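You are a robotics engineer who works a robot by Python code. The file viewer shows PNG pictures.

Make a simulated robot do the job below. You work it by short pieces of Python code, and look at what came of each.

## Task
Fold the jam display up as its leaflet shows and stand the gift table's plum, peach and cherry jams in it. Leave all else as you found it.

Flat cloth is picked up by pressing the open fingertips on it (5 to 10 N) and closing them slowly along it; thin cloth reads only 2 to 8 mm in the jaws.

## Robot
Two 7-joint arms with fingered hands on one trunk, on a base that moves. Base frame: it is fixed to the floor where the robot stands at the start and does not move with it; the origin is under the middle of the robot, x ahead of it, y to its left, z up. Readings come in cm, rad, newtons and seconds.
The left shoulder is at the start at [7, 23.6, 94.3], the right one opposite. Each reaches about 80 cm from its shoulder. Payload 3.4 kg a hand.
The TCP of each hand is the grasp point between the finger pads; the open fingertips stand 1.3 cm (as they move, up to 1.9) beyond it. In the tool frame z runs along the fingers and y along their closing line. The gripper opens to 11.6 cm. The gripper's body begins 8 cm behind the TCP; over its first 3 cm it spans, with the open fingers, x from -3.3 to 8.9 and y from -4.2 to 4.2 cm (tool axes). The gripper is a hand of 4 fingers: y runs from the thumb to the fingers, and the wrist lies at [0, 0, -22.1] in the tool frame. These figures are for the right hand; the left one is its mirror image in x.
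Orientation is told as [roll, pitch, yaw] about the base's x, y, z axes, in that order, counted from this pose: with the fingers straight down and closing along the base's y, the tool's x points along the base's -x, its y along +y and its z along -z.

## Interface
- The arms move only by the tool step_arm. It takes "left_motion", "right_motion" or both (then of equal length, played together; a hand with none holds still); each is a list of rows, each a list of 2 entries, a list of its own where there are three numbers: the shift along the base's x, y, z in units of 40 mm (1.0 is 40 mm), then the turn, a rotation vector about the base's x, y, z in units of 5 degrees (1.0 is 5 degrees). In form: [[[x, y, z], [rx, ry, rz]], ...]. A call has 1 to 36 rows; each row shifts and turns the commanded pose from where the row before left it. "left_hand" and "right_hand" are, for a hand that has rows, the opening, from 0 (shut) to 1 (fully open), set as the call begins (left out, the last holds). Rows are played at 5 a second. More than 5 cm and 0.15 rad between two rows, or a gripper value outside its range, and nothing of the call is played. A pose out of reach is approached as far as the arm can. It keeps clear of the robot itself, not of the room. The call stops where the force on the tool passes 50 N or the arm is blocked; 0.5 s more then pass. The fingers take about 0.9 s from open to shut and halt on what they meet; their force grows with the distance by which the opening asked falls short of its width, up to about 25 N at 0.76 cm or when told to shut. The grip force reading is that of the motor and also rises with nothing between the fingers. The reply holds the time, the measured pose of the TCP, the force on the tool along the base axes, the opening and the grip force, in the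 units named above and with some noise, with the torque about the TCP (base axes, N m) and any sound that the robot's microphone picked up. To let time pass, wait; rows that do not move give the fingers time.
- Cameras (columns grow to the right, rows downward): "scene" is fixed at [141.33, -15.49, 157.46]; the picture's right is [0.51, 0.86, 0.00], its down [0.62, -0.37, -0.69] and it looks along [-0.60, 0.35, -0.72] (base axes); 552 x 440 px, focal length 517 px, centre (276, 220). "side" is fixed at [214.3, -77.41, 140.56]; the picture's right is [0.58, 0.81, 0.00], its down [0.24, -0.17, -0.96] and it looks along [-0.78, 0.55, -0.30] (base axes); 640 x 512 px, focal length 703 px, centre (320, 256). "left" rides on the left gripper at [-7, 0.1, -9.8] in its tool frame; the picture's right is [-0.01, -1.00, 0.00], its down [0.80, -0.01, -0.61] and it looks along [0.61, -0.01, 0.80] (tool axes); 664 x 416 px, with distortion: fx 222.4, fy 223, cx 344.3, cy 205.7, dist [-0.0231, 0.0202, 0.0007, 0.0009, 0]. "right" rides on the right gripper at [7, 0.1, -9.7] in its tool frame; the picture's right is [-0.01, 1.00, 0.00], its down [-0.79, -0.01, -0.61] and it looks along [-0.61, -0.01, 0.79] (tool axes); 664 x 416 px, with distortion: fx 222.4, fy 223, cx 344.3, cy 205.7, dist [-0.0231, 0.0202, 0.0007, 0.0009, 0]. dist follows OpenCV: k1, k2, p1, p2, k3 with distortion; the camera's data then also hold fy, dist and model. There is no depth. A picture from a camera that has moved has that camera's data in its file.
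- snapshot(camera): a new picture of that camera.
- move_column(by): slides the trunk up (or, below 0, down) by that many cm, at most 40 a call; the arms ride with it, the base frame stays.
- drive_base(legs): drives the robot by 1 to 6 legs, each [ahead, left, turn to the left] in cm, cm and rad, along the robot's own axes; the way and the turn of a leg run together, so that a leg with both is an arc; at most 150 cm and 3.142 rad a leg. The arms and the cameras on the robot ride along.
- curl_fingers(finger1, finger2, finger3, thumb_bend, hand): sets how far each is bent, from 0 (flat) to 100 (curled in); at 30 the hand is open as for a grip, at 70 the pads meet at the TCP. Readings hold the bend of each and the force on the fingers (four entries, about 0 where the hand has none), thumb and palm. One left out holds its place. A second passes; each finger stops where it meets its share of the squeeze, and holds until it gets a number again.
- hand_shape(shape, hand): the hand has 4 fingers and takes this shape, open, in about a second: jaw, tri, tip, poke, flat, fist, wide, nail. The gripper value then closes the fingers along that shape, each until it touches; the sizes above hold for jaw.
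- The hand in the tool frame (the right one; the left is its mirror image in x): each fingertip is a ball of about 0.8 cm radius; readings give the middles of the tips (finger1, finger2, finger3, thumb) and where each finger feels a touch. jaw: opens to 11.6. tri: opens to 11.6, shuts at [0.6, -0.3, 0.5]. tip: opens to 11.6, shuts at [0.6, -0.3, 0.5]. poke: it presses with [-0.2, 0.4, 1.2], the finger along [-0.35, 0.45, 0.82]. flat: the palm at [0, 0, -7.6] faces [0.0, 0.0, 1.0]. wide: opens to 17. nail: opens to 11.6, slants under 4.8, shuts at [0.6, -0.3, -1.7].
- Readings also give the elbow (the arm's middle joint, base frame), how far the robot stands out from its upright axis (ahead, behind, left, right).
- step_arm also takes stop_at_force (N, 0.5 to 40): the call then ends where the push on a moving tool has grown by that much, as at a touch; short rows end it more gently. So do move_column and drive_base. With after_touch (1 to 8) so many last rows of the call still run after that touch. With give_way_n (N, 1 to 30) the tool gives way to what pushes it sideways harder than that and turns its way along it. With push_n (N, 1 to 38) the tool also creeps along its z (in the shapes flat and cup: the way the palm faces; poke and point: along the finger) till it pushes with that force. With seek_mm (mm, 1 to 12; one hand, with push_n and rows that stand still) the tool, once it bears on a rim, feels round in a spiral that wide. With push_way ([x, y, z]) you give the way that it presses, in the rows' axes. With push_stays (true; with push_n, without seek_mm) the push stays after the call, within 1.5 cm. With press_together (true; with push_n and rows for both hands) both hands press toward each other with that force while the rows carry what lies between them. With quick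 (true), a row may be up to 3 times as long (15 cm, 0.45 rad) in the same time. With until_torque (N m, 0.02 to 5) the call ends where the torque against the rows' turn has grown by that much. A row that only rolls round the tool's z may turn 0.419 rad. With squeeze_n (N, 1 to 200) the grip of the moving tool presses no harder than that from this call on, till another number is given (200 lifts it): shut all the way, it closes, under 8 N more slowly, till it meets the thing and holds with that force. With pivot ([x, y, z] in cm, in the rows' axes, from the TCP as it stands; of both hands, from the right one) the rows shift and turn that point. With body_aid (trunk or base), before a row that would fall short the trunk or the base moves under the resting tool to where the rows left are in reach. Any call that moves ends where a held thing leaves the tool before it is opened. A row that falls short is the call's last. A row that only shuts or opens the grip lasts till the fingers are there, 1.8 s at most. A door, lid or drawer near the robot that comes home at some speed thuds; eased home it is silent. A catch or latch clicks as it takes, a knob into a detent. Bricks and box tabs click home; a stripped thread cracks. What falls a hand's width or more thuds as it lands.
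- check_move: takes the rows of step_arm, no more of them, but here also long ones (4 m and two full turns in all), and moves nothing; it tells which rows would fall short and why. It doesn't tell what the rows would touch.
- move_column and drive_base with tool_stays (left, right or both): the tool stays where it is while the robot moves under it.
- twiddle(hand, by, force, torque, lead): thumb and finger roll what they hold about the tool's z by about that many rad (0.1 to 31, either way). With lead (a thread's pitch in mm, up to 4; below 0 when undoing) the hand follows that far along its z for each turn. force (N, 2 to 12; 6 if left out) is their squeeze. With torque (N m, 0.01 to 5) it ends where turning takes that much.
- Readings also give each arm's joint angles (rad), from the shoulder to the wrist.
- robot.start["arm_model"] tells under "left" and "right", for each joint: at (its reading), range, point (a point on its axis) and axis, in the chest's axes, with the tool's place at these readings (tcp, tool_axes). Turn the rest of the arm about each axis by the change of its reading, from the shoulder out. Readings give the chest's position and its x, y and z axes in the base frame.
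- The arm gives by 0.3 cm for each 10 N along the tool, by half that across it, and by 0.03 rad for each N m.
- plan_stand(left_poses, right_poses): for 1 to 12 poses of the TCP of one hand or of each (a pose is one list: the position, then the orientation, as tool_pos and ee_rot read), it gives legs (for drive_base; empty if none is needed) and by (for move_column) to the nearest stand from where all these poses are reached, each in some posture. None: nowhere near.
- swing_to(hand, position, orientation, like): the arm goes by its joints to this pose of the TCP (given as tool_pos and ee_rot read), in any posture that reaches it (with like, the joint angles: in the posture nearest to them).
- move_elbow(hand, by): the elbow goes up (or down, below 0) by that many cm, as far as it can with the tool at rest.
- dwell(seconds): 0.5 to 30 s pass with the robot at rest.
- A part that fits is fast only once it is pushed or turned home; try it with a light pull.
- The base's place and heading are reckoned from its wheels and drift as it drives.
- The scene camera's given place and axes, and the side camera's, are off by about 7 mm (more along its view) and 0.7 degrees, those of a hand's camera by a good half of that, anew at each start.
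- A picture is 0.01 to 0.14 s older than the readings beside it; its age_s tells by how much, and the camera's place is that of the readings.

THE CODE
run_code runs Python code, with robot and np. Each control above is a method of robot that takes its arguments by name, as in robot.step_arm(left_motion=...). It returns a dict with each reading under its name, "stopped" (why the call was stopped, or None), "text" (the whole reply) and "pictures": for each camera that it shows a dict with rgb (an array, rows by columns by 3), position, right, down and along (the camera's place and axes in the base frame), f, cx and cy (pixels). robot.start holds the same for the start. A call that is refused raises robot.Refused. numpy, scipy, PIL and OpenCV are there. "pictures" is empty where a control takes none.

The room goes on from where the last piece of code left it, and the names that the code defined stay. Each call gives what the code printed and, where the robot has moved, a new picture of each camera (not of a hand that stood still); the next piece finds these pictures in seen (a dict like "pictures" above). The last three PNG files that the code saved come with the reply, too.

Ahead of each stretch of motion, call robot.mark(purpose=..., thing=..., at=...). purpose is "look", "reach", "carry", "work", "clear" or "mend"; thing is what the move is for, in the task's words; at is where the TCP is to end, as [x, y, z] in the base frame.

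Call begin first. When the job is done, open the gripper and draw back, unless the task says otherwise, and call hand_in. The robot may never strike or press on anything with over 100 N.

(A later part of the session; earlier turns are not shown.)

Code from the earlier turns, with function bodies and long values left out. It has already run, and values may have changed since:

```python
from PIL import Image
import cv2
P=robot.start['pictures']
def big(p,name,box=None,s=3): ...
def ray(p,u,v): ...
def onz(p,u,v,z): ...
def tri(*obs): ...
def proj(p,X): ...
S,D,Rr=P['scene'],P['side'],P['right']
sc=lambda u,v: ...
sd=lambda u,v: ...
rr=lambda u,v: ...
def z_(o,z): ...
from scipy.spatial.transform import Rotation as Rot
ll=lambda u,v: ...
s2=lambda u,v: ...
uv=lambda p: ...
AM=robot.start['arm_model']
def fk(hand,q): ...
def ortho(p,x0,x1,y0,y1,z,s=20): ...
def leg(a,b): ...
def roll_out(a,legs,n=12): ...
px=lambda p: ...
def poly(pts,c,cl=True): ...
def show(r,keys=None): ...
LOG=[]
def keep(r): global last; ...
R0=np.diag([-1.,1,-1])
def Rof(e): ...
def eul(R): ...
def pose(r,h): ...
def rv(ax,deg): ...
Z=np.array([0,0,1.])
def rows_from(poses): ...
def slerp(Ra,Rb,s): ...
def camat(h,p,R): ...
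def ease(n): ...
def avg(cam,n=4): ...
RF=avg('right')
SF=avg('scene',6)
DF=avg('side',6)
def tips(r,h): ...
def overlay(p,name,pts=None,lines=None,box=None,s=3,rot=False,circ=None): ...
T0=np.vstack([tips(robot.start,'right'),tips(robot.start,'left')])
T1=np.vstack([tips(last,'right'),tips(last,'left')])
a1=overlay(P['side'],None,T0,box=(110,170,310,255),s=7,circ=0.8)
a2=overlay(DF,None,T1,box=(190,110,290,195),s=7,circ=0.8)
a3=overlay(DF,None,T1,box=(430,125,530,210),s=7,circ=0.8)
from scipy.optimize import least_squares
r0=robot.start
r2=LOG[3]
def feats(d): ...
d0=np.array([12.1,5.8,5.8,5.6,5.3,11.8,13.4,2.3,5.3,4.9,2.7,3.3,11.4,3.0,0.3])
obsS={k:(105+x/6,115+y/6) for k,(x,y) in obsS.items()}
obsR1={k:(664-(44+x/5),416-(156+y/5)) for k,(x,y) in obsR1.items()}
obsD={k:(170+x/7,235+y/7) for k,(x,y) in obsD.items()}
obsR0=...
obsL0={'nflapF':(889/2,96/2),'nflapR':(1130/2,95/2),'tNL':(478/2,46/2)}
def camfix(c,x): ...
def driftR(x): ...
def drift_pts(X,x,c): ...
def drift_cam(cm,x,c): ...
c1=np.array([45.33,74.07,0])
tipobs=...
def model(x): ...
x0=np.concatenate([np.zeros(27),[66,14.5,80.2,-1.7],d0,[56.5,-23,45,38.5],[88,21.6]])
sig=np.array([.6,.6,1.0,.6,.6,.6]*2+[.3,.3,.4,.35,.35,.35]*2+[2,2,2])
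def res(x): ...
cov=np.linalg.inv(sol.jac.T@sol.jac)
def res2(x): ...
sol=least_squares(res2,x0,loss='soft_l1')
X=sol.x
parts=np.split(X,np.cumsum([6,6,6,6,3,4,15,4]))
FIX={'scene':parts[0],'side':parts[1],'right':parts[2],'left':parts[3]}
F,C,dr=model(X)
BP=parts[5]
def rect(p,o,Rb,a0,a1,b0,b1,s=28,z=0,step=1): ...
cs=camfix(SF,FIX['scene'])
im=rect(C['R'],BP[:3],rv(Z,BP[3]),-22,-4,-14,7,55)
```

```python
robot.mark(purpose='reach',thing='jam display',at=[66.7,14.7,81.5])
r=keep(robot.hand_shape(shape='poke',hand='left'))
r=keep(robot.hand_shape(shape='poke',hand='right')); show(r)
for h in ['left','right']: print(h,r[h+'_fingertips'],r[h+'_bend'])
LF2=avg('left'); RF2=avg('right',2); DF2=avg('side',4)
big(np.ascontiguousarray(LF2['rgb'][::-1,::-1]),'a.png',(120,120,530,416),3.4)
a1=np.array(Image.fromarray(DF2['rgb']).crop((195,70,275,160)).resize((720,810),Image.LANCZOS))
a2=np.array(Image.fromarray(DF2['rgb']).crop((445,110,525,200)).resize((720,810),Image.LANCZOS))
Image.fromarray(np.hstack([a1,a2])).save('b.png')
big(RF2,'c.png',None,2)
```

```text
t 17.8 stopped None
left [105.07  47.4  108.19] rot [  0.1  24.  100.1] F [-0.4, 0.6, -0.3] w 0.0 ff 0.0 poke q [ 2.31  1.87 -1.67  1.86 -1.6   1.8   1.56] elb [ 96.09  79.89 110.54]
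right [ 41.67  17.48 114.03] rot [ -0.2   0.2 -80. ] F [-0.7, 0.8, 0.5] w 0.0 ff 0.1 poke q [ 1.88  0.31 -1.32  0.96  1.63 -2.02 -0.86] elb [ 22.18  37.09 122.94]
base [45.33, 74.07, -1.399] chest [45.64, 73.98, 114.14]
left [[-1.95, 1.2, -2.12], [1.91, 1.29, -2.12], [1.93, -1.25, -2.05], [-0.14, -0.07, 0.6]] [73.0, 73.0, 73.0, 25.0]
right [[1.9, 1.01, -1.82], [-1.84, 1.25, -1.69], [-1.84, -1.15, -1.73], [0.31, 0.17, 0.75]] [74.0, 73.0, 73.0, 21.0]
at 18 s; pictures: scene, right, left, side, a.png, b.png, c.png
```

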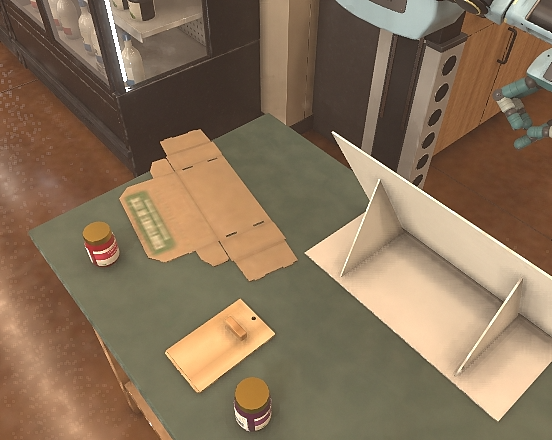

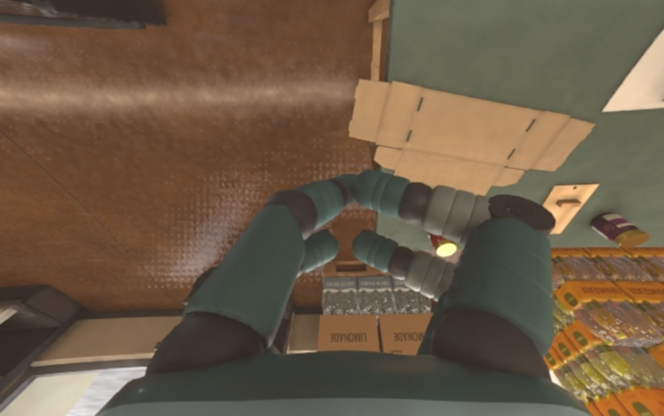

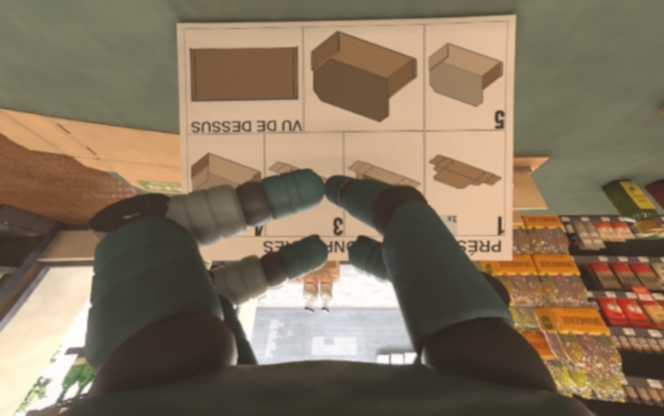

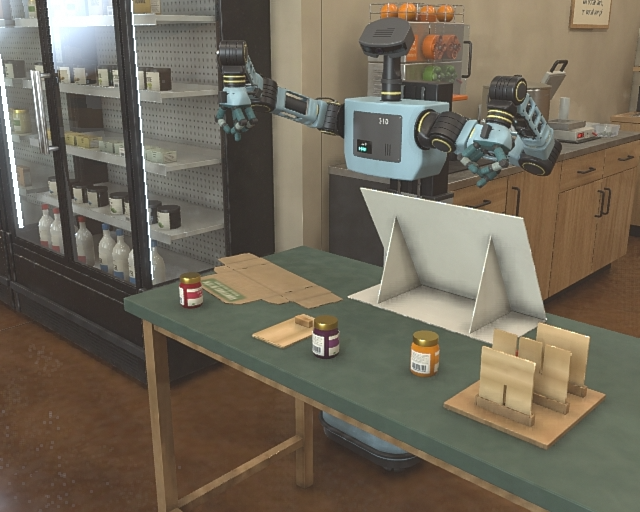

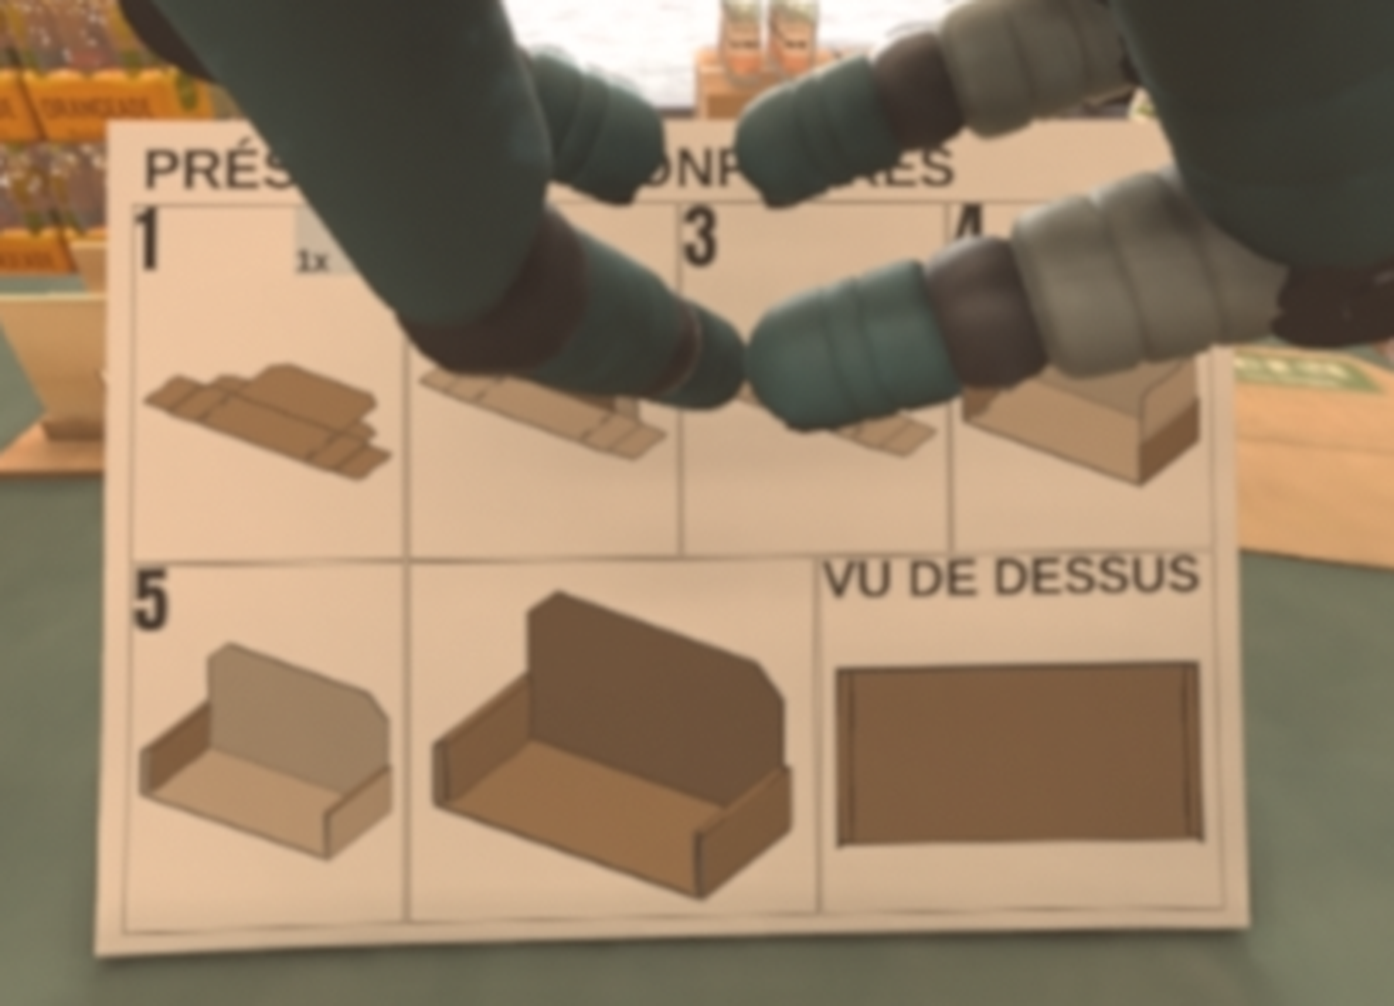

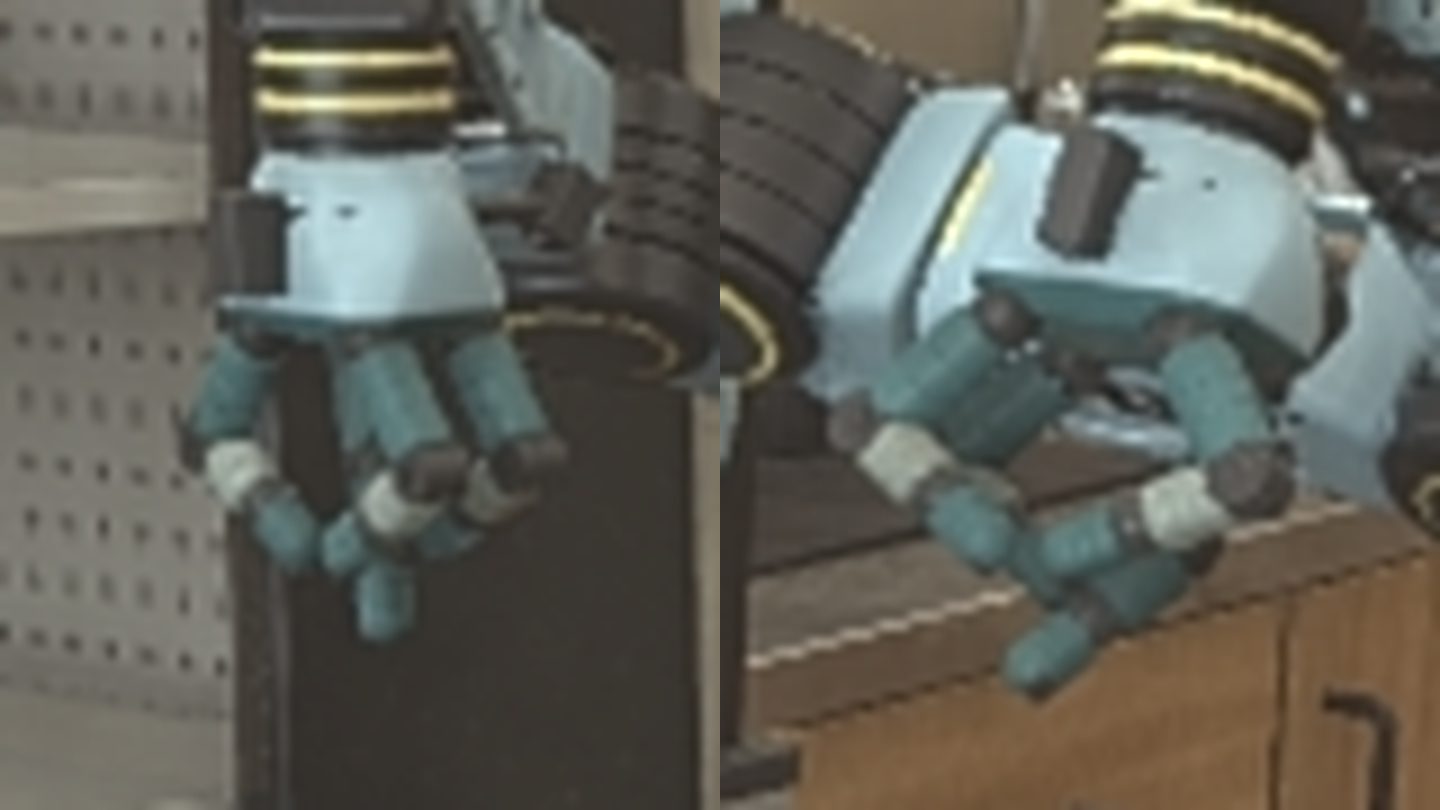

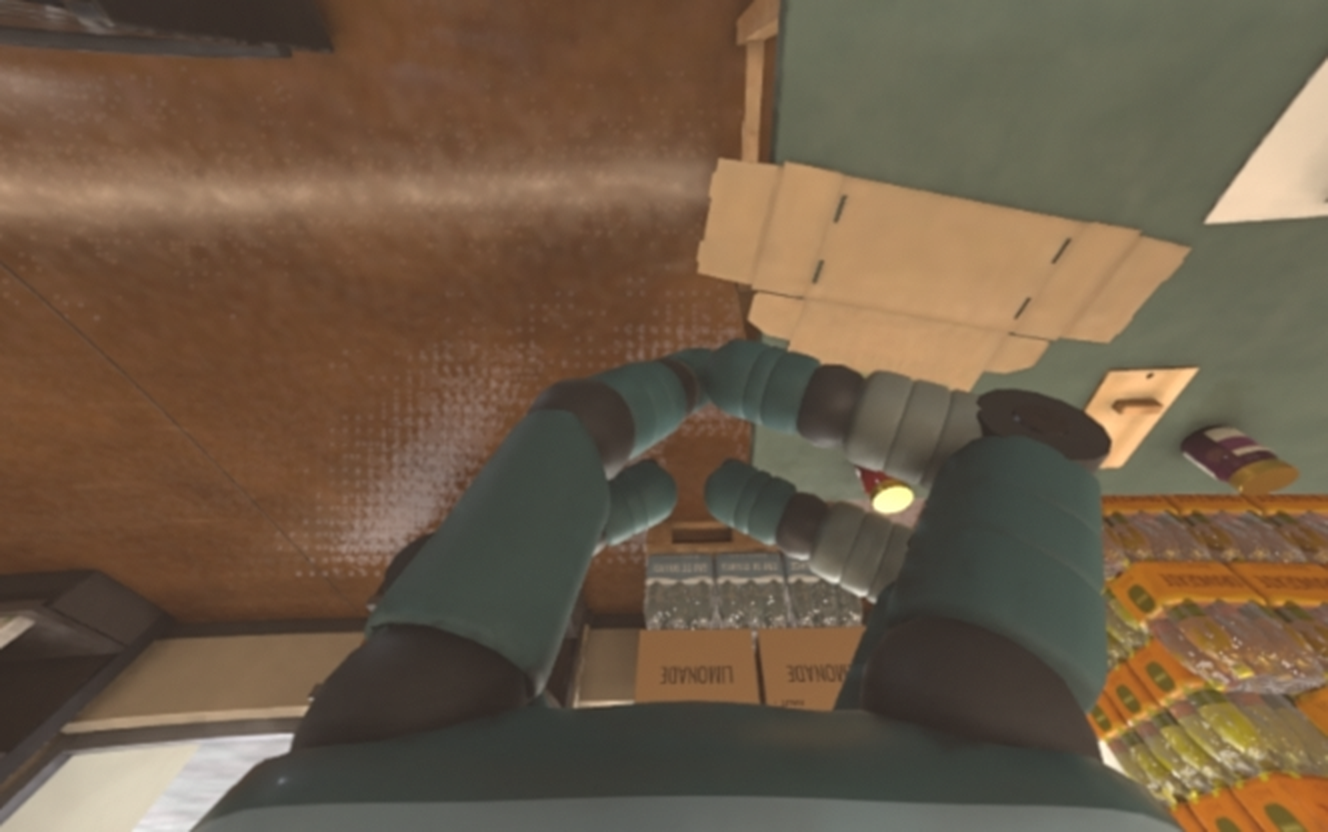

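```python
th=np.radians(10.8); U=np.array([np.cos(th),np.sin(th),0]); V=np.array([-np.sin(th),np.cos(th),0]); T0=np.array([57.14,-23.19,0]); RT=np.stack([U,V,Z],1)
tw=lambda u,v,z=0:T0+u*U+v*V+z*Z
wt=lambda p:(np.array(p)-T0)@RT
TZ=80.0
def blank(o,Rb,back=0,ears=(0,0),walls=(0,0),f1=(0,0),f2=(0,0)):
    """panels as (origin, R, polygon in own xy); side index 0 is a<0 (near / robot's right), 1 is a>0"""
    out={}; A=11.85;B=5.75
    out['base']=(o,Rb,[(-A,-B),(A,-B),(A,5.7),(-A,5.7)])
    Rk=Rb@rv([1,0,0],-back); ok=o+Rb@np.array([0,-B,0])
    out['back']=(ok,Rk,[(-11.55,0),(-11.55,-11),(-9.05,-13.5),(9.05,-13.5),(11.55,-11),(11.55,0)])
    for i,s in enumerate([-1,1]):
        out['ear%d'%i]=(ok+Rk@np.array([s*11.5,0,0]),Rk@rv([0,1,0],-s*ears[i]),[(0,-.2),(s*4.9,-.25),(s*5.25,-.6),(s*5.25,-3.5),(s*2.85,-4.9),(0,-5.05)])
        ow=o+Rb@np.array([s*A,0,0]); Rw=Rb@rv([0,1,0],-s*walls[i])
        out['wall%d'%i]=(ow,Rw,[(0,-5.8),(s*5.35,-5.8),(s*5.35,5.8),(0,5.8)])
        os_=ow+Rw@np.array([s*5.35,0,0]); Rs=Rw@rv([0,1,0],-s*f1[i])
        out['strip%d'%i]=(os_,Rs,[(0,-5.45),(s*.65,-5.45),(s*.65,5.45),(0,5.45)])
        of=os_+Rs@np.array([s*.65,0,0]); Rf=Rs@rv([0,1,0],-s*f2[i])
        out['flap%d'%i]=(of,Rf,[(0,-5.45),(s*5.15,-5.1),(s*5.15,5.1),(0,5.45)])
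    return out
def outlines(bl): return [np.array([o+R@np.array([x,y,0]) for x,y in pg+pg[:1]]) for o,R,pg in bl.values()]
def finger(base,tip,out):
    d=tip-base;Ld=np.linalg.norm(d);e=d/Ld;L1,L2=4.45,4.7
    a_=min((L1**2-L2**2+Ld**2)/(2*Ld),L1);h_=np.sqrt(max(L1**2-a_**2,0));n=out-e*(out@e);n/=np.linalg.norm(n)
    k=base+a_*e+h_*n
    return [(*(base+(k-base)*t),1.15) for t in np.linspace(0,1,5)]+[(*(k+(tip-k)*t),1.0-0.2*t) for t in np.linspace(.125,1,8)]
def handmodel(h,tp):
    sx=1 if h=='right' else -1; out={}
    for n,(x,y),t in zip(['f1','f2','f3','th'],[(1.9,2.3),(-1.9,2.3),(-1.9,-2.3),(1.9,-2.3)],tp):
        out[n]=np.array(finger(np.array([sx*x,y,-7.4]),np.array(t,float),np.array([0,np.sign(y),0.])))
    out['palm']=np.array([(x,y,z,1.0) for x in (-2.3,0,2.3) for y in (-3.2,-1,1,3.2) for z in (-8.6,-11.3)]+[(0,0,z,3.2) for z in (-14,-17,-20)]+[(0,0,-22.1,4.2)])
    out['cam']=np.array([(sx*7,0,-10.3,2.1),(sx*4.5,0,-11,1.3)])
    return out
POKE={'right':[[1.95,1.2,-2.1],[-1.9,1.29,-2.1],[-1.9,-1.25,-2.05],[.14,-.07,.6]],'left':[[-1.95,1.2,-2.1],[1.9,1.29,-2.1],[1.9,-1.25,-2.05],[-.14,-.07,.6]]}
def JAW(h,w):
    sx=1 if h=='right' else -1; y=w/2+.8; z=.5+.6*np.sin(np.pi*w/11.6)
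    return [[sx*1.9,y,z],[-sx*1.9,y,z],[-sx*1.9,-y,z],[sx*1.9,-y,z]]
def dpanel(Xw,pan):
    o,R,pg=pan; q=(Xw-o)@R; c=np.array(pg,np.float32)
    d2=np.array([max(0,-cv2.pointPolygonTest(c,(float(x),float(y)),True)) for x,y in q[:,:2]])
    return np.hypot(d2,q[:,2])-0.1
def dtable(Xw):
    q=wt(Xw); lo=np.array([0,0,TZ-3.5]);hi=np.array([160,61.5,TZ]); e=np.maximum(np.maximum(lo-q,q-hi),0); return np.linalg.norm(e,axis=1)
def clear(hm,p,R,bl,thr=1.0):
    out={}
    for n,sp in hm.items():
        Xw=p+sp[:,:3]@R.T
        for k,pan in list(bl.items())+[('table',None)]:
            d=((dtable(Xw) if pan is None else dpanel(Xw,pan))-sp[:,3]).min()
            if d<thr: out[n+':'+k]=round(float(d),2)
    return out
def ik(h,q,p,R,it=30,null=0.15):
    rg=np.array(AM[h]['range']); mid=rg.mean(1); hw=(rg[:,1]-rg[:,0])/2; q=np.array(q,float)
    for i in range(it):
        pc,Rc,pts,ax=fk(h,q); e=np.concatenate([(p-pc)/20,Rot.from_matrix(R@Rc.T).as_rotvec()])
        J=np.vstack([np.cross(ax,pc-pts).T/20,ax.T]); Jp=J.T@np.linalg.inv(J@J.T+1e-3*np.eye(6))
        g=-((q-mid)/hw)**5/hw
        dq=Jp@e+((np.eye(7)-Jp@J)@g*null if i<it-8 else 0); dq*=min(1,.25/max(np.abs(dq).max(),1e-9)); q=np.clip(q+dq,rg[:,0],rg[:,1])
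    pc,Rc,pts,ax=fk(h,q)
    return q,np.linalg.norm(p-pc)+20*np.linalg.norm(Rot.from_matrix(R@Rc.T).as_rotvec()),pts[3]
def tool(zd,xd):
    z=np.array(zd,float);z/=np.linalg.norm(z);x=np.array(xd,float);x=x-z*(x@z);x/=np.linalg.norm(x);return np.stack([x,np.cross(z,x),z],1)
print(wt(BP[:3]),wt([88.91,20.97,80]),wt([45.33,74.07,0]))
Rb0=rv(Z,BP[3]); ob0=np.array([BP[0],BP[1],80.1]); ob1=ob0-5.5*U
hmL=handmodel('left',POKE['left']); hmR=handmodel('right',POKE['right'])
for yaw in [0,30,60,90]:
  for lean in [25,35]:
    R=Rb0@rv([1,0,0],-lean)@rv(Z,yaw)@R0; ball=ob1+Rb0@np.array([0,1.0,0.9]); p=ball-R@np.array(POKE['left'][3])
    fd=R@np.array([.35,.45,.82])
    print(yaw,lean,'thumb incl',round(np.degrees(np.arccos(-fd[2]))),clear(hmL,p,R,blank(ob1,Rb0,120),1.5),{k:v for k,v in clear(hmL,p,R,blank(ob1,Rb0,130),.5).items() if 'back' in k})
```

```text
[16.44 34.95 80.21] [39.48 37.42 80.  ] [ 6.62 97.75  0.  ]
0 25 thumb incl 21 {'f3:back': -0.9, 'th:base': 0.0, 'th:back': 1.04, 'th:table': 0.2, 'palm:back': 0.38} {'f3:back': -1.07, 'th:back': -0.88, 'palm:back': -0.29}
0 35 thumb incl 22 {'f1:base': 1.05, 'f1:table': 0.65, 'f2:base': 1.04, 'f2:table': 0.66, 'f3:back': -0.76, 'th:base': 0.0, 'th:table': 0.2} {'f3:back': -0.99, 'th:back': 0.23, 'palm:back': -0.31}
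30 25 thumb incl 33 {'f3:back': -1.2, 'th:base': 0.0, 'th:table': 0.2, 'palm:back': -0.42} {'f3:back': -0.92, 'th:back': 0.26, 'palm:back': -0.85}
30 35 thumb incl 37 {'f1:base': 0.85, 'f1:table': 0.56, 'f3:back': -1.06, 'th:base': 0.0, 'th:table': 0.2, 'palm:back': 1.19} {'f3:back': -1.0, 'palm:back': -0.73}
60 25 thumb incl 45 {'f3:back': -0.7, 'th:base': 0.0, 'th:table': 0.2, 'palm:back': -0.17} {'f3:back': -1.0, 'palm:back': -0.82}
60 35 thumb incl 51 {'f1:base': 0.95, 'f1:table': 1.15, 'f3:back': 0.14, 'th:base': 0.0, 'th:table': 0.2, 'palm:back': 1.44} {'f3:back': -1.18, 'palm:back': -0.71}
90 25 thumb incl 53 {'f2:back': 1.42, 'f3:back': 1.42, 'th:base': 0.0, 'th:table': 0.2, 'palm:back': 1.06} {'f2:back': -0.7, 'f3:back': -0.7, 'palm:back': -0.95}
90 35 thumb incl 62 {'f1:base': 1.17, 'f1:table': 1.37, 'th:base': 0.0, 'th:table': 0.2} {'palm:back': 0.34}
at 18 s; pictures: none, as the robot has not moved
```

```python
ballR=np.array(POKE['right'][3]); ballL=np.array(POKE['left'][3]); ea,eb=np.array([1.,0,0]),np.array([0,1.,0])
def hold_pose(o,Rb,ah=1.5,bh=1.0,dz=0):
    R=Rb@rv(ea,-31)@rv(eb,10)@rv(Z,90)@R0; return o+Rb@np.array([ah,bh,0.9+dz])-R@ballL,R
def back_pose(o,Rb,ang,a=-10.25,r_=10.0,gap=1.5):
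    Rk=Rb@rv(ea,-ang); R=Rk@tool([1,0,0],[0,-1,0]); return o+Rb@np.array([0,-5.75,0])+Rk@np.array([a,-r_,-gap])-R@ballR,R
def ear_pose(o,Rb,s,psi,rho=4.0,z=2.6,pitch=48,yaw=0,gap=0.95):
    d=np.array([s*np.cos(np.radians(psi)),np.sin(np.radians(psi)),0]); n=np.array([s*np.sin(np.radians(psi)),-np.cos(np.radians(psi)),0])
    ball=np.array([s*11.5,-5.75,z])+rho*d+gap*n
    zd=np.array([-s*np.cos(np.radians(pitch)),0,-np.sin(np.radians(pitch))])
    R=Rb@rv(Z,s*yaw)@tool(zd,[0,-s*s*1.0*(1 if s<0 else -1),0])
    return o+Rb@ball-R@(ballR if s<0 else ballL),R
def flap_frame(s,al,phi,sp):
    d=lambda t:np.array([s*np.cos(np.radians(t)),0,np.sin(np.radians(t))])
    return np.array([s*11.85,0,0])+5.35*d(al)+.65*d(al+phi/2)+sp*d(al+phi),d(al+phi)
def flap_pose(o,Rb,s,al,phi,sp=3.3,bt=4.3):
    c,d=flap_frame(s,al,phi,sp); R=Rb@tool([0,-1,0],-d if s<0 else d)
    return o+Rb@(c+bt*eb),R
Rb2=rv(Z,10.8+90); ob2=tw(1.6,34,80.1)
def interp(keys,step=4,astep=10):
    out=[keys[0]]
    for (p0,Ra),(p1,Rb_) in zip(keys[:-1],keys[1:]):
        n=int(max(1,np.ceil(np.linalg.norm(p1-p0)/step),np.ceil(np.degrees(Rot.from_matrix(Rb_@Ra.T).magnitude())/astep)))
        out+=[(p0+(p1-p0)*i/n,slerp(Ra,Rb_,i/n)) for i in range(1,n+1)]
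    return out
def header_pose(o,Rb,flip=False):
    return o+Rb@np.array([0,-5.75,11.5]),Rb@tool([0,0,-1],[-1,0,0] if not flip else [1,0,0])
seqL={'hold':[hold_pose(ob0,Rb0),hold_pose(ob1,Rb0)],'ear':[ear_pose(ob2,Rb2,1,t,yaw=max(0,t-40)/5) for t in (0,45,90,125)],'flap':[flap_pose(ob2,Rb2,1,a_,p_) for a_,p_ in [(0,0),(45,0),(90,0),(90,45),(90,90),(90,125)]]}
seqR={'back':[back_pose(ob1,Rb0,t) for t in (0,40,80,120,80)],'ear':[ear_pose(ob1,Rb0,-1,t,yaw=max(0,t-40)/5) for t in (0,45,90,125)],'head':[header_pose(ob1,Rb0),header_pose(ob2,Rb2)],'flap':[flap_pose(ob2,Rb2,-1,a_,p_) for a_,p_ in [(0,0),(45,0),(90,0),(90,45),(90,90),(90,125)]]}
def trystance(ub,vb,zs,verbose=False,seqs=None,qs=None):
    c=tw(ub,vb,zs); res_={}
    for h,seq in (seqs or [('left',seqL),('right',seqR)]):
        q=np.array(last[h+'_joint angles']) if qs is None else qs[h]; pc,Rc,_,_=fk(h,q); prev=(c+RT@pc,RT@Rc)
        for n,ks in seq.items():
            for p,R in interp([prev,ks[0]])[1:]: q,e,el=ik(h,q,RT.T@(p-c),RT.T@R,12)
            worst=0
            for k0,k1 in zip([ks[0]]+ks[:-1],ks):
                for p,R in interp([k0,k1])[1:]: q,e,el=ik(h,q,RT.T@(p-c),RT.T@R,14); worst=max(worst,e)
                if verbose: print(h,n,'q',q,'err %.1f'%e,'elbow',el,'wrist',RT.T@(p-22.1*R[:,2]-c))
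            res_[h[0]+n]=round(worst,1); prev=ks[-1]
    return res_
print(trystance(-44,33,108,True))
```

```text
left hold q [ 1.45 -0.02 -1.62  0.28 -0.98  1.55  0.02] err 5.1 elbow [33.83 20.22 -3.26] wrist [68.22 13.01 -7.76]
left hold q [ 1.44  0.06 -1.63  0.46 -1.01  1.52  0.1 ] err 0.0 elbow [33.97 22.22 -3.52] wrist [62.72 13.01 -7.76]
left ear q [ 1.25  0.94 -1.38  1.46 -1.06  1.17 -1.24] err 0.0 elbow [24.4  43.95 -5.19] wrist [52.16 31.74 -8.48]
left ear q [ 1.23  1.04 -1.39  1.64 -1.08  1.1  -1.16] err 0.0 elbow [22.19 45.74 -4.88] wrist [48.79 31.24 -8.48]
left ear q [ 1.22  1.12 -1.43  1.86 -1.22  0.91 -0.86] err 0.0 elbow [20.58 46.86 -4.45] wrist [44.57 28.44 -8.48]
left ear q [ 1.24  1.09 -1.46  1.95 -1.39  0.81 -0.59] err 0.0 elbow [21.16 46.51 -4.45] wrist [42.94 25.52 -8.48]
left flap q [ 1.8  -0.32 -2.57  2.48 -2.83  2.01  0.27] err 33.7 elbow [32.06 13.45  3.62] wrist [ 19.2   22.15 -27.9 ]
left flap q [ 2.04 -0.4  -2.57  2.51 -2.62  2.01 -0.45] err 22.5 elbow [29.69 11.41  9.11] wrist [ 19.2   19.43 -21.32]
left flap q [ 2.1  -0.39 -2.57  2.48 -2.56  2.   -1.49] err 9.1 elbow [29.28 11.81 10.54] wrist [ 19.2   12.85 -18.6 ]
left flap q [ 2.04 -0.39 -2.57  2.39 -2.55  2.01 -2.36] err 6.1 elbow [29.89 11.79  9.07] wrist [ 19.2   10.27 -19.62]
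left flap q [ 1.97 -0.4  -2.57  2.29 -2.49  1.99 -3.  ] err 8.1 elbow [30.27 11.42  7.46] wrist [ 19.2    9.09 -22.09]
left flap q [ 1.96 -0.4  -2.57  2.18 -2.28  1.92 -3.  ] err 19.3 elbow [30.39 11.42  7.09] wrist [ 19.2    9.57 -24.14]
right back q [ 1.56 -0.3  -2.57  2.01  0.54 -2.01 -0.15] err 11.7 elbow [ 32.38 -14.11  -2.57] wrist [ 19.51  -6.66 -29.47]
right back q [ 1.88 -0.4  -2.57  2.18  0.79 -2.01 -0.75] err 3.6 elbow [ 30.87 -11.56   5.18] wrist [ 19.78  -5.39 -22.76]
right back q [ 2.   -0.39 -2.42  2.13  0.83 -2.01 -1.65] err 0.2 elbow [ 29.93 -11.49   8.34] wrist [ 20.85  -0.2  -18.46]
right back q [ 1.87 -0.4  -2.33  1.88  0.73 -2.01 -2.59] err 1.1 elbow [ 30.58 -11.08   5.35] wrist [ 22.23   6.49 -18.58]
right back q [ 1.99 -0.38 -2.42  2.13  0.82 -2.01 -1.66] err 0.5 elbow [ 30.08 -11.69   8.21] wrist [ 20.85  -0.2  -18.46]
right ear q [ 1.79  0.09 -1.99  2.19  0.99 -1.63 -0.76] err 0.0 elbow [ 33.76 -23.58   5.04] wrist [23.51  1.75 -8.48]
right ear q [ 1.78  0.   -1.97  2.06  1.02 -1.62 -0.79] err 0.0 elbow [ 33.71 -21.05   4.63] wrist [24.69  4.95 -8.48]
right ear q [ 1.74 -0.08 -1.95  1.84  1.1  -1.65 -0.8 ] err 0.0 elbow [ 33.56 -18.92   3.73] wrist [28.29  8.52 -8.48]
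right ear q [ 1.73 -0.09 -1.95  1.71  1.13 -1.66 -0.8 ] err 0.0 elbow [ 33.55 -18.54   3.25] wrist [31.47  9.52 -8.48]
right head q [ 1.72  0.21 -1.62  1.16  1.72 -1.61 -0.42] err 0.0 elbow [ 33.77 -26.63   4.03] wrist [53.78 -3.68  5.7 ]
right head q [ 1.73  0.11 -1.63  1.17  1.74 -1.6  -2.09] err 0.0 elbow [ 33.88 -23.95   4.39] wrist [51.35  1.    5.7 ]
right flap q [-0.8  -0.18 -0.05  2.23 -0.63  0.16  0.46] err 0.0 elbow [-10.47 -18.54 -20.83] wrist [ 19.2  -20.15 -27.9 ]
right flap q [-0.82 -0.11 -0.23  2.44 -1.02 -0.09 -0.01] err 0.0 elbow [-11.22 -20.06 -20.52] wrist [ 19.2  -17.43 -21.32]
right flap q [-0.6   0.15 -0.59  2.42 -1.36 -0.58 -0.5 ] err 0.0 elbow [ -6.65 -26.22 -23.89] wrist [ 19.2  -10.85 -18.6 ]
right flap q [-0.4   0.3  -0.77  2.34 -1.38 -0.83 -1.18] err 0.0 elbow [ -1.72 -29.71 -25.46] wrist [ 19.2   -8.27 -19.62]
right flap q [-0.28  0.37 -0.89  2.24 -1.4  -0.96 -1.83] err 0.0 elbow [  1.39 -31.6  -25.78] wrist [ 19.2   -7.09 -22.09]
right flap q [-0.21  0.45 -0.94  2.19 -1.41 -1.03 -2.34] err 0.0 elbow [  3.07 -33.45 -25.44] wrist [ 19.2   -7.57 -24.14]
{'lhold': np.float64(5.1), 'lear': np.float64(0.0), 'lflap': np.float64(33.7), 'rback': np.float64(11.7), 'rear': np.float64(0.0), 'rhead': np.float64(0.0), 'rflap': np.float64(0.0)}
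at 18 s; pictures: none, as the robot has not moved
```

```python
CS,CD=C['S'],C['D']
print('chest panel corners',tri((CS,258/2.5,30/2.5),(CD,368/2.2,392/2.2)),tri((CS,286/2.5,166/2.5),(CD,372/2.2,488/2.2)))
def back_pose(o,Rb,ang,a=-10.25,r_=10.0,gap=1.5,yaw=12,pitch=None):
    Rk=Rb@rv(ea,-ang); pt_=np.interp(ang,[0,25,95,140],[0,5,40,45]) if pitch is None else pitch
    R=Rb@rv(Z,yaw)@rv(eb,pt_)@tool([1,0,0],[0,-1,0]); return o+Rb@np.array([0,-5.75,0])+Rk@np.array([a,-r_,-gap])-R@ballR,R
for ang in [0,20,40,60,80,100,120,135]:
    print(ang,clear(hmR,*back_pose(ob1,Rb0,ang,yaw=np.interp(ang,[0,90],[12,0]),gap=np.interp(ang,[0,60,90],[1.6,1.2,1.0])),blank(ob1,Rb0,ang)))
for psi in [0,30,60,90,110,125,135]:
    print('ear',psi,clear(hmR,*ear_pose(ob1,Rb0,-1,psi,yaw=max(0,psi-40)/5),blank(ob1,Rb0,90,(psi,0))))
def trystance(ub,vb,hd,zs,seqs,verbose=False,qs=None):
    c=tw(ub,vb,zs); Rc_=rv(Z,10.8+hd); res_={}
    for h,seq in seqs:
        q=np.array(last[h+'_joint angles']) if qs is None else qs[h]; pc,Rc,_,_=fk(h,q); prev=(c+Rc_@pc,Rc_@Rc)
        for n,ks in seq.items():
            for p,R in interp([prev,ks[0]],6,15)[1:]: q,e,el=ik(h,q,Rc_.T@(p-c),Rc_.T@R,12)
            worst=0
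            for k0,k1 in zip([ks[0]]+ks[:-1],ks):
                for p,R in interp([k0,k1],6,15)[1:]: q,e,el=ik(h,q,Rc_.T@(p-c),Rc_.T@R,14); worst=max(worst,e)
                if verbose: print(h,n,'q',q,'err %.1f'%e,'elbow',el,'wrist',Rc_.T@(p-22.1*R[:,2]-c))
            res_[h[0]+n]=round(float(worst),1); prev=ks[-1]
    return res_
sL={'hold':seqL['hold']}; sR={'back':[back_pose(ob1,Rb0,t,yaw=np.interp(t,[0,90],[12,0])) for t in (0,40,80,120,80)],'ear':seqR['ear'],'head':seqR['head']}
for st in [(-42,42,-20,100),(-42,36,-20,96),(-44,40,-25,96),(-42,30,-12,96),(-42,48,-25,100)]:
    print(st,trystance(*st,[('left',sL),('right',sR)]))
trystance(-42,42,-20,98,[('left',sL),('right',sR)],True)
```

```text
chest panel corners (array([11.47,  9.92, 98.26]), [0.25, 0.25]) (array([13.18,  8.93, 84.66]), [0.4, 0.4])
0 {'f3:back': 0.87, 'th:back': -0.53}
20 {'f3:back': 0.7, 'th:back': -0.53}
40 {'f3:back': 0.78, 'th:back': -0.38}
60 {'f2:back': 0.97, 'f3:back': 0.81, 'th:back': -0.21}
80 {'f3:back': 0.75, 'th:back': 0.12}
100 {'f2:back': 0.96, 'f3:back': 0.54, 'th:back': 0.1}
120 {'f2:back': 0.9, 'f3:back': 0.74, 'th:back': 0.1}
135 {'th:back': 0.1}
ear 0 {'f3:ear0': 0.9, 'th:ear0': 0.05}
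ear 30 {'th:ear0': 0.05}
ear 60 {'th:ear0': 0.05}
ear 90 {'th:ear0': 0.05}
ear 110 {'th:ear0': 0.05}
ear 125 {'th:ear0': 0.02}
ear 135 {'th:ear0': -0.03}
(-42, 42, -20, 100) {'lhold': 0.0, 'rback': 0.5, 'rear': 0.0, 'rhead': 0.0}
(-42, 36, -20, 96) {'lhold': 0.0, 'rback': 0.0, 'rear': 0.0, 'rhead': 18.5}
(-44, 40, -25, 96) {'lhold': 0.0, 'rback': 0.0, 'rear': 0.0, 'rhead': 21.8}
(-42, 30, -12, 96) {'lhold': 0.0, 'rback': 0.9, 'rear': 0.0, 'rhead': 11.5}
(-42, 48, -25, 100) {'lhold': 0.0, 'rback': 0.0, 'rear': 0.0, 'rhead': 0.0}
left hold q [ 1.67  0.54 -1.71  0.92 -0.89  1.46  0.44] err 0.0 elbow [31.61 35.04  2.26] wrist [60.85 26.41  2.24]
left hold q [ 1.7   0.72 -1.71  1.33 -0.93  1.33  0.63] err 0.0 elbow [29.05 39.38  2.71] wrist [55.68 24.53  2.24]
right back q [ 1.68  0.47 -2.51  2.36 -0.56 -1.69 -0.91] err 0.0 elbow [ 31.98 -34.55   0.47] wrist [ 22.96 -13.33 -19.47]
right back q [ 1.77  0.6  -2.08  2.51  0.   -1.6  -1.2 ] err 2.3 elbow [ 30.48 -37.13   3.36] wrist [22.64 -9.82 -7.78]
right back q [ 1.86  0.38 -1.62  2.33  0.83 -1.65 -1.35] err 0.0 elbow [ 32.12 -31.22   7.4 ] wrist [24.38 -1.95  3.83]
right back q [ 1.91  0.11 -1.57  2.02  1.09 -1.62 -1.37] err 0.0 elbow [ 32.6  -23.92   9.33] wrist [25.76  5.7   6.88]
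right back q [ 1.99  0.37 -1.71  2.33  0.89 -1.56 -1.28] err 0.0 elbow [ 31.1  -30.93  10.49] wrist [24.38 -1.95  3.83]
right ear q [ 1.93  0.24 -1.72  2.3   1.1  -1.55 -1.18] err 0.0 elbow [ 32.37 -27.32   9.25] wrist [22.69  0.55  1.52]
right ear q [ 1.94  0.11 -1.72  2.18  1.13 -1.55 -1.15] err 0.0 elbow [ 32.49 -23.76   9.64] wrist [22.7   3.96  1.52]
right ear q [ 1.94 -0.03 -1.74  1.96  1.19 -1.59 -1.1 ] err 0.0 elbow [ 32.23 -19.93   9.6 ] wrist [24.86  8.54  1.52]
right ear q [ 1.95 -0.09 -1.76  1.82  1.23 -1.6  -1.08] err 0.0 elbow [ 32.02 -18.51   9.48] wrist [27.52 10.57  1.52]
right head q [ 1.89 -0.25 -1.56  0.56  1.8  -1.8  -0.88] err 0.0 elbow [ 31.16 -14.13   8.26] wrist [52.99  5.79 15.7 ]
right head q [ 1.91 -0.25 -1.53  0.73  1.83 -1.78 -2.48] err 0.0 elbow [ 31.02 -14.14   8.68] wrist [49.11  9.36 15.7 ]
at 18 s; pictures: none, as the robot has not moved
```

```python
tgt=tw(-43.5,46); b=(tgt[0],tgt[1],np.radians(10.8-24)); a=last['robot x, y, heading']; m=(18,47,np.radians(-44))
legs=[leg(a,m),leg(m,b)]; print(b,legs)
robot.mark(purpose='reach',thing='jam display',at=[68.2,15.2,81.5])
r=keep(robot.drive_base(legs=legs)); show(r); rA0=r
r=keep(robot.move_column(by=-14)); show(r); rA=r
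RA=avg('right',2); LA=avg('left',2); SA=avg('scene',3); DA=avg('side',3)
for h in ['left','right']: print(h,r[h+'_fingertips'],r[h+'_bend'])
```

```text
(np.float64(5.7909641223587105), np.float64(13.844126349040657), np.float64(-0.2303834612632515)) [[11.307829025632135, -37.44256730848731, 0.6310551291224951], [5.214682143340568, -35.37910511058077, 0.5375614096142535]]
t 22.6 stopped None
left [ 54.41  58.29 108.31] rot [ -0.1  24.  166.5] F [0.1, -0.6, -0.4] w 0.0 ff 0.1 poke q [ 2.31  1.87 -1.67  1.86 -1.6   1.8   1.56] elb [ 20.89  62.72 110.77]
right [ 56.56 -11.71 113.97] rot [ -0.1   0.2 -13.6] F [-0.3, -0.5, 0.2] w 0.0 ff 0.1 poke q [ 1.88  0.31 -1.32  0.96  1.63 -2.02 -0.86] elb [ 30.79 -21.6  123.2 ]
base [5.94, 14.87, -0.234] chest [6.32, 14.58, 114.25]
t 24.9 stopped None
left [54.34 58.38 94.29] rot [  0.1  24.  166.6] F [0.7, 0.8, 0.0] w 0.0 ff 0.0 poke q [ 2.31  1.87 -1.66  1.85 -1.6   1.8   1.56] elb [21.32 63.2  96.59]
right [ 56.55 -11.7   99.98] rot [ -0.2   0.2 -13.6] F [-0.2, 0.3, -0.2] w 0.0 ff 0.0 poke q [ 1.89  0.31 -1.33  0.96  1.64 -2.02 -0.87] elb [ 30.61 -21.39 108.96]
base [5.94, 14.86, -0.234] chest [6.34, 14.52, 100.08]
left [[-1.95, 1.2, -2.12], [1.91, 1.29, -2.12], [1.93, -1.25, -2.05], [-0.14, -0.07, 0.6]] [73.0, 73.0, 73.0, 25.0]
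right [[1.95, 1.2, -2.08], [-1.95, 1.16, -2.13], [-1.86, -1.25, -2.1], [0.14, -0.03, 0.53]] [73.0, 73.0, 73.0, 23.0]
at 25 s; pictures: scene, right, left, side
```

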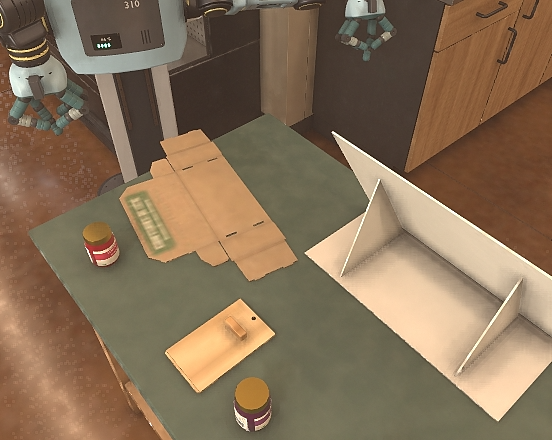

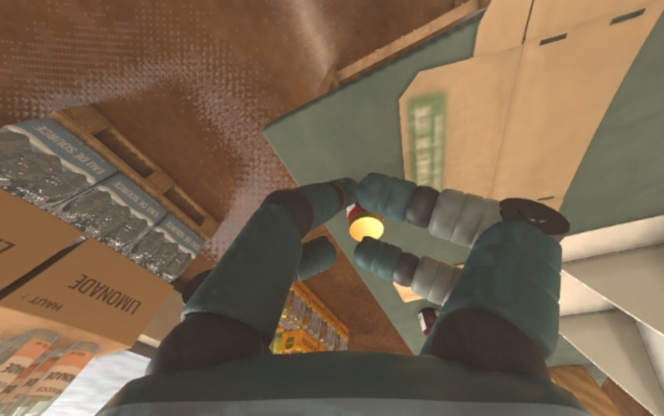

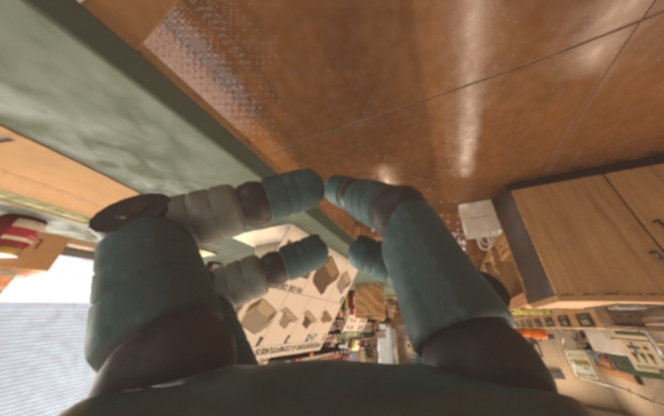

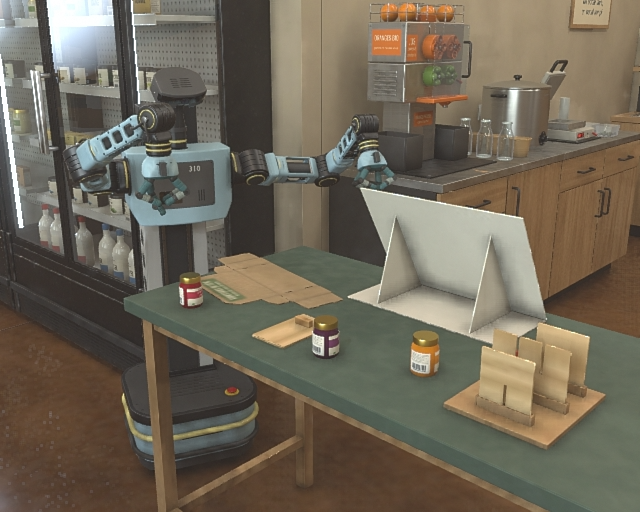

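```python
TBL=[tw(60,0,TZ),tw(0,0,TZ),tw(0,61.5,TZ),tw(60,61.5,TZ)]
ol=outlines(blank(ob0+0.1*Z,Rb0))+[TBL]
overlay(camfix(RA,FIX['right']),'a.png',None,ol,box=(250,0,664,260),s=3.4)
TA=np.vstack([tips(rA,'right'),tips(rA,'left')])
a1=overlay(camfix(SA,FIX['scene']),None,TA,box=(0,75,100,145),s=7,circ=.8); a2=overlay(camfix(SA,FIX['scene']),None,TA,box=(315,0,415,70),s=7,circ=.8)
a3=overlay(camfix(DA,FIX['side']),None,TA,box=(110,155,210,225),s=7,circ=.8); a4=overlay(camfix(DA,FIX['side']),None,TA,box=(325,135,425,205),s=7,circ=.8)
Image.fromarray(np.vstack([np.hstack([a1,a2]),np.hstack([a3,a4])])).save('b.png')
```

```text
at 25 s; pictures: a.png, b.png
```

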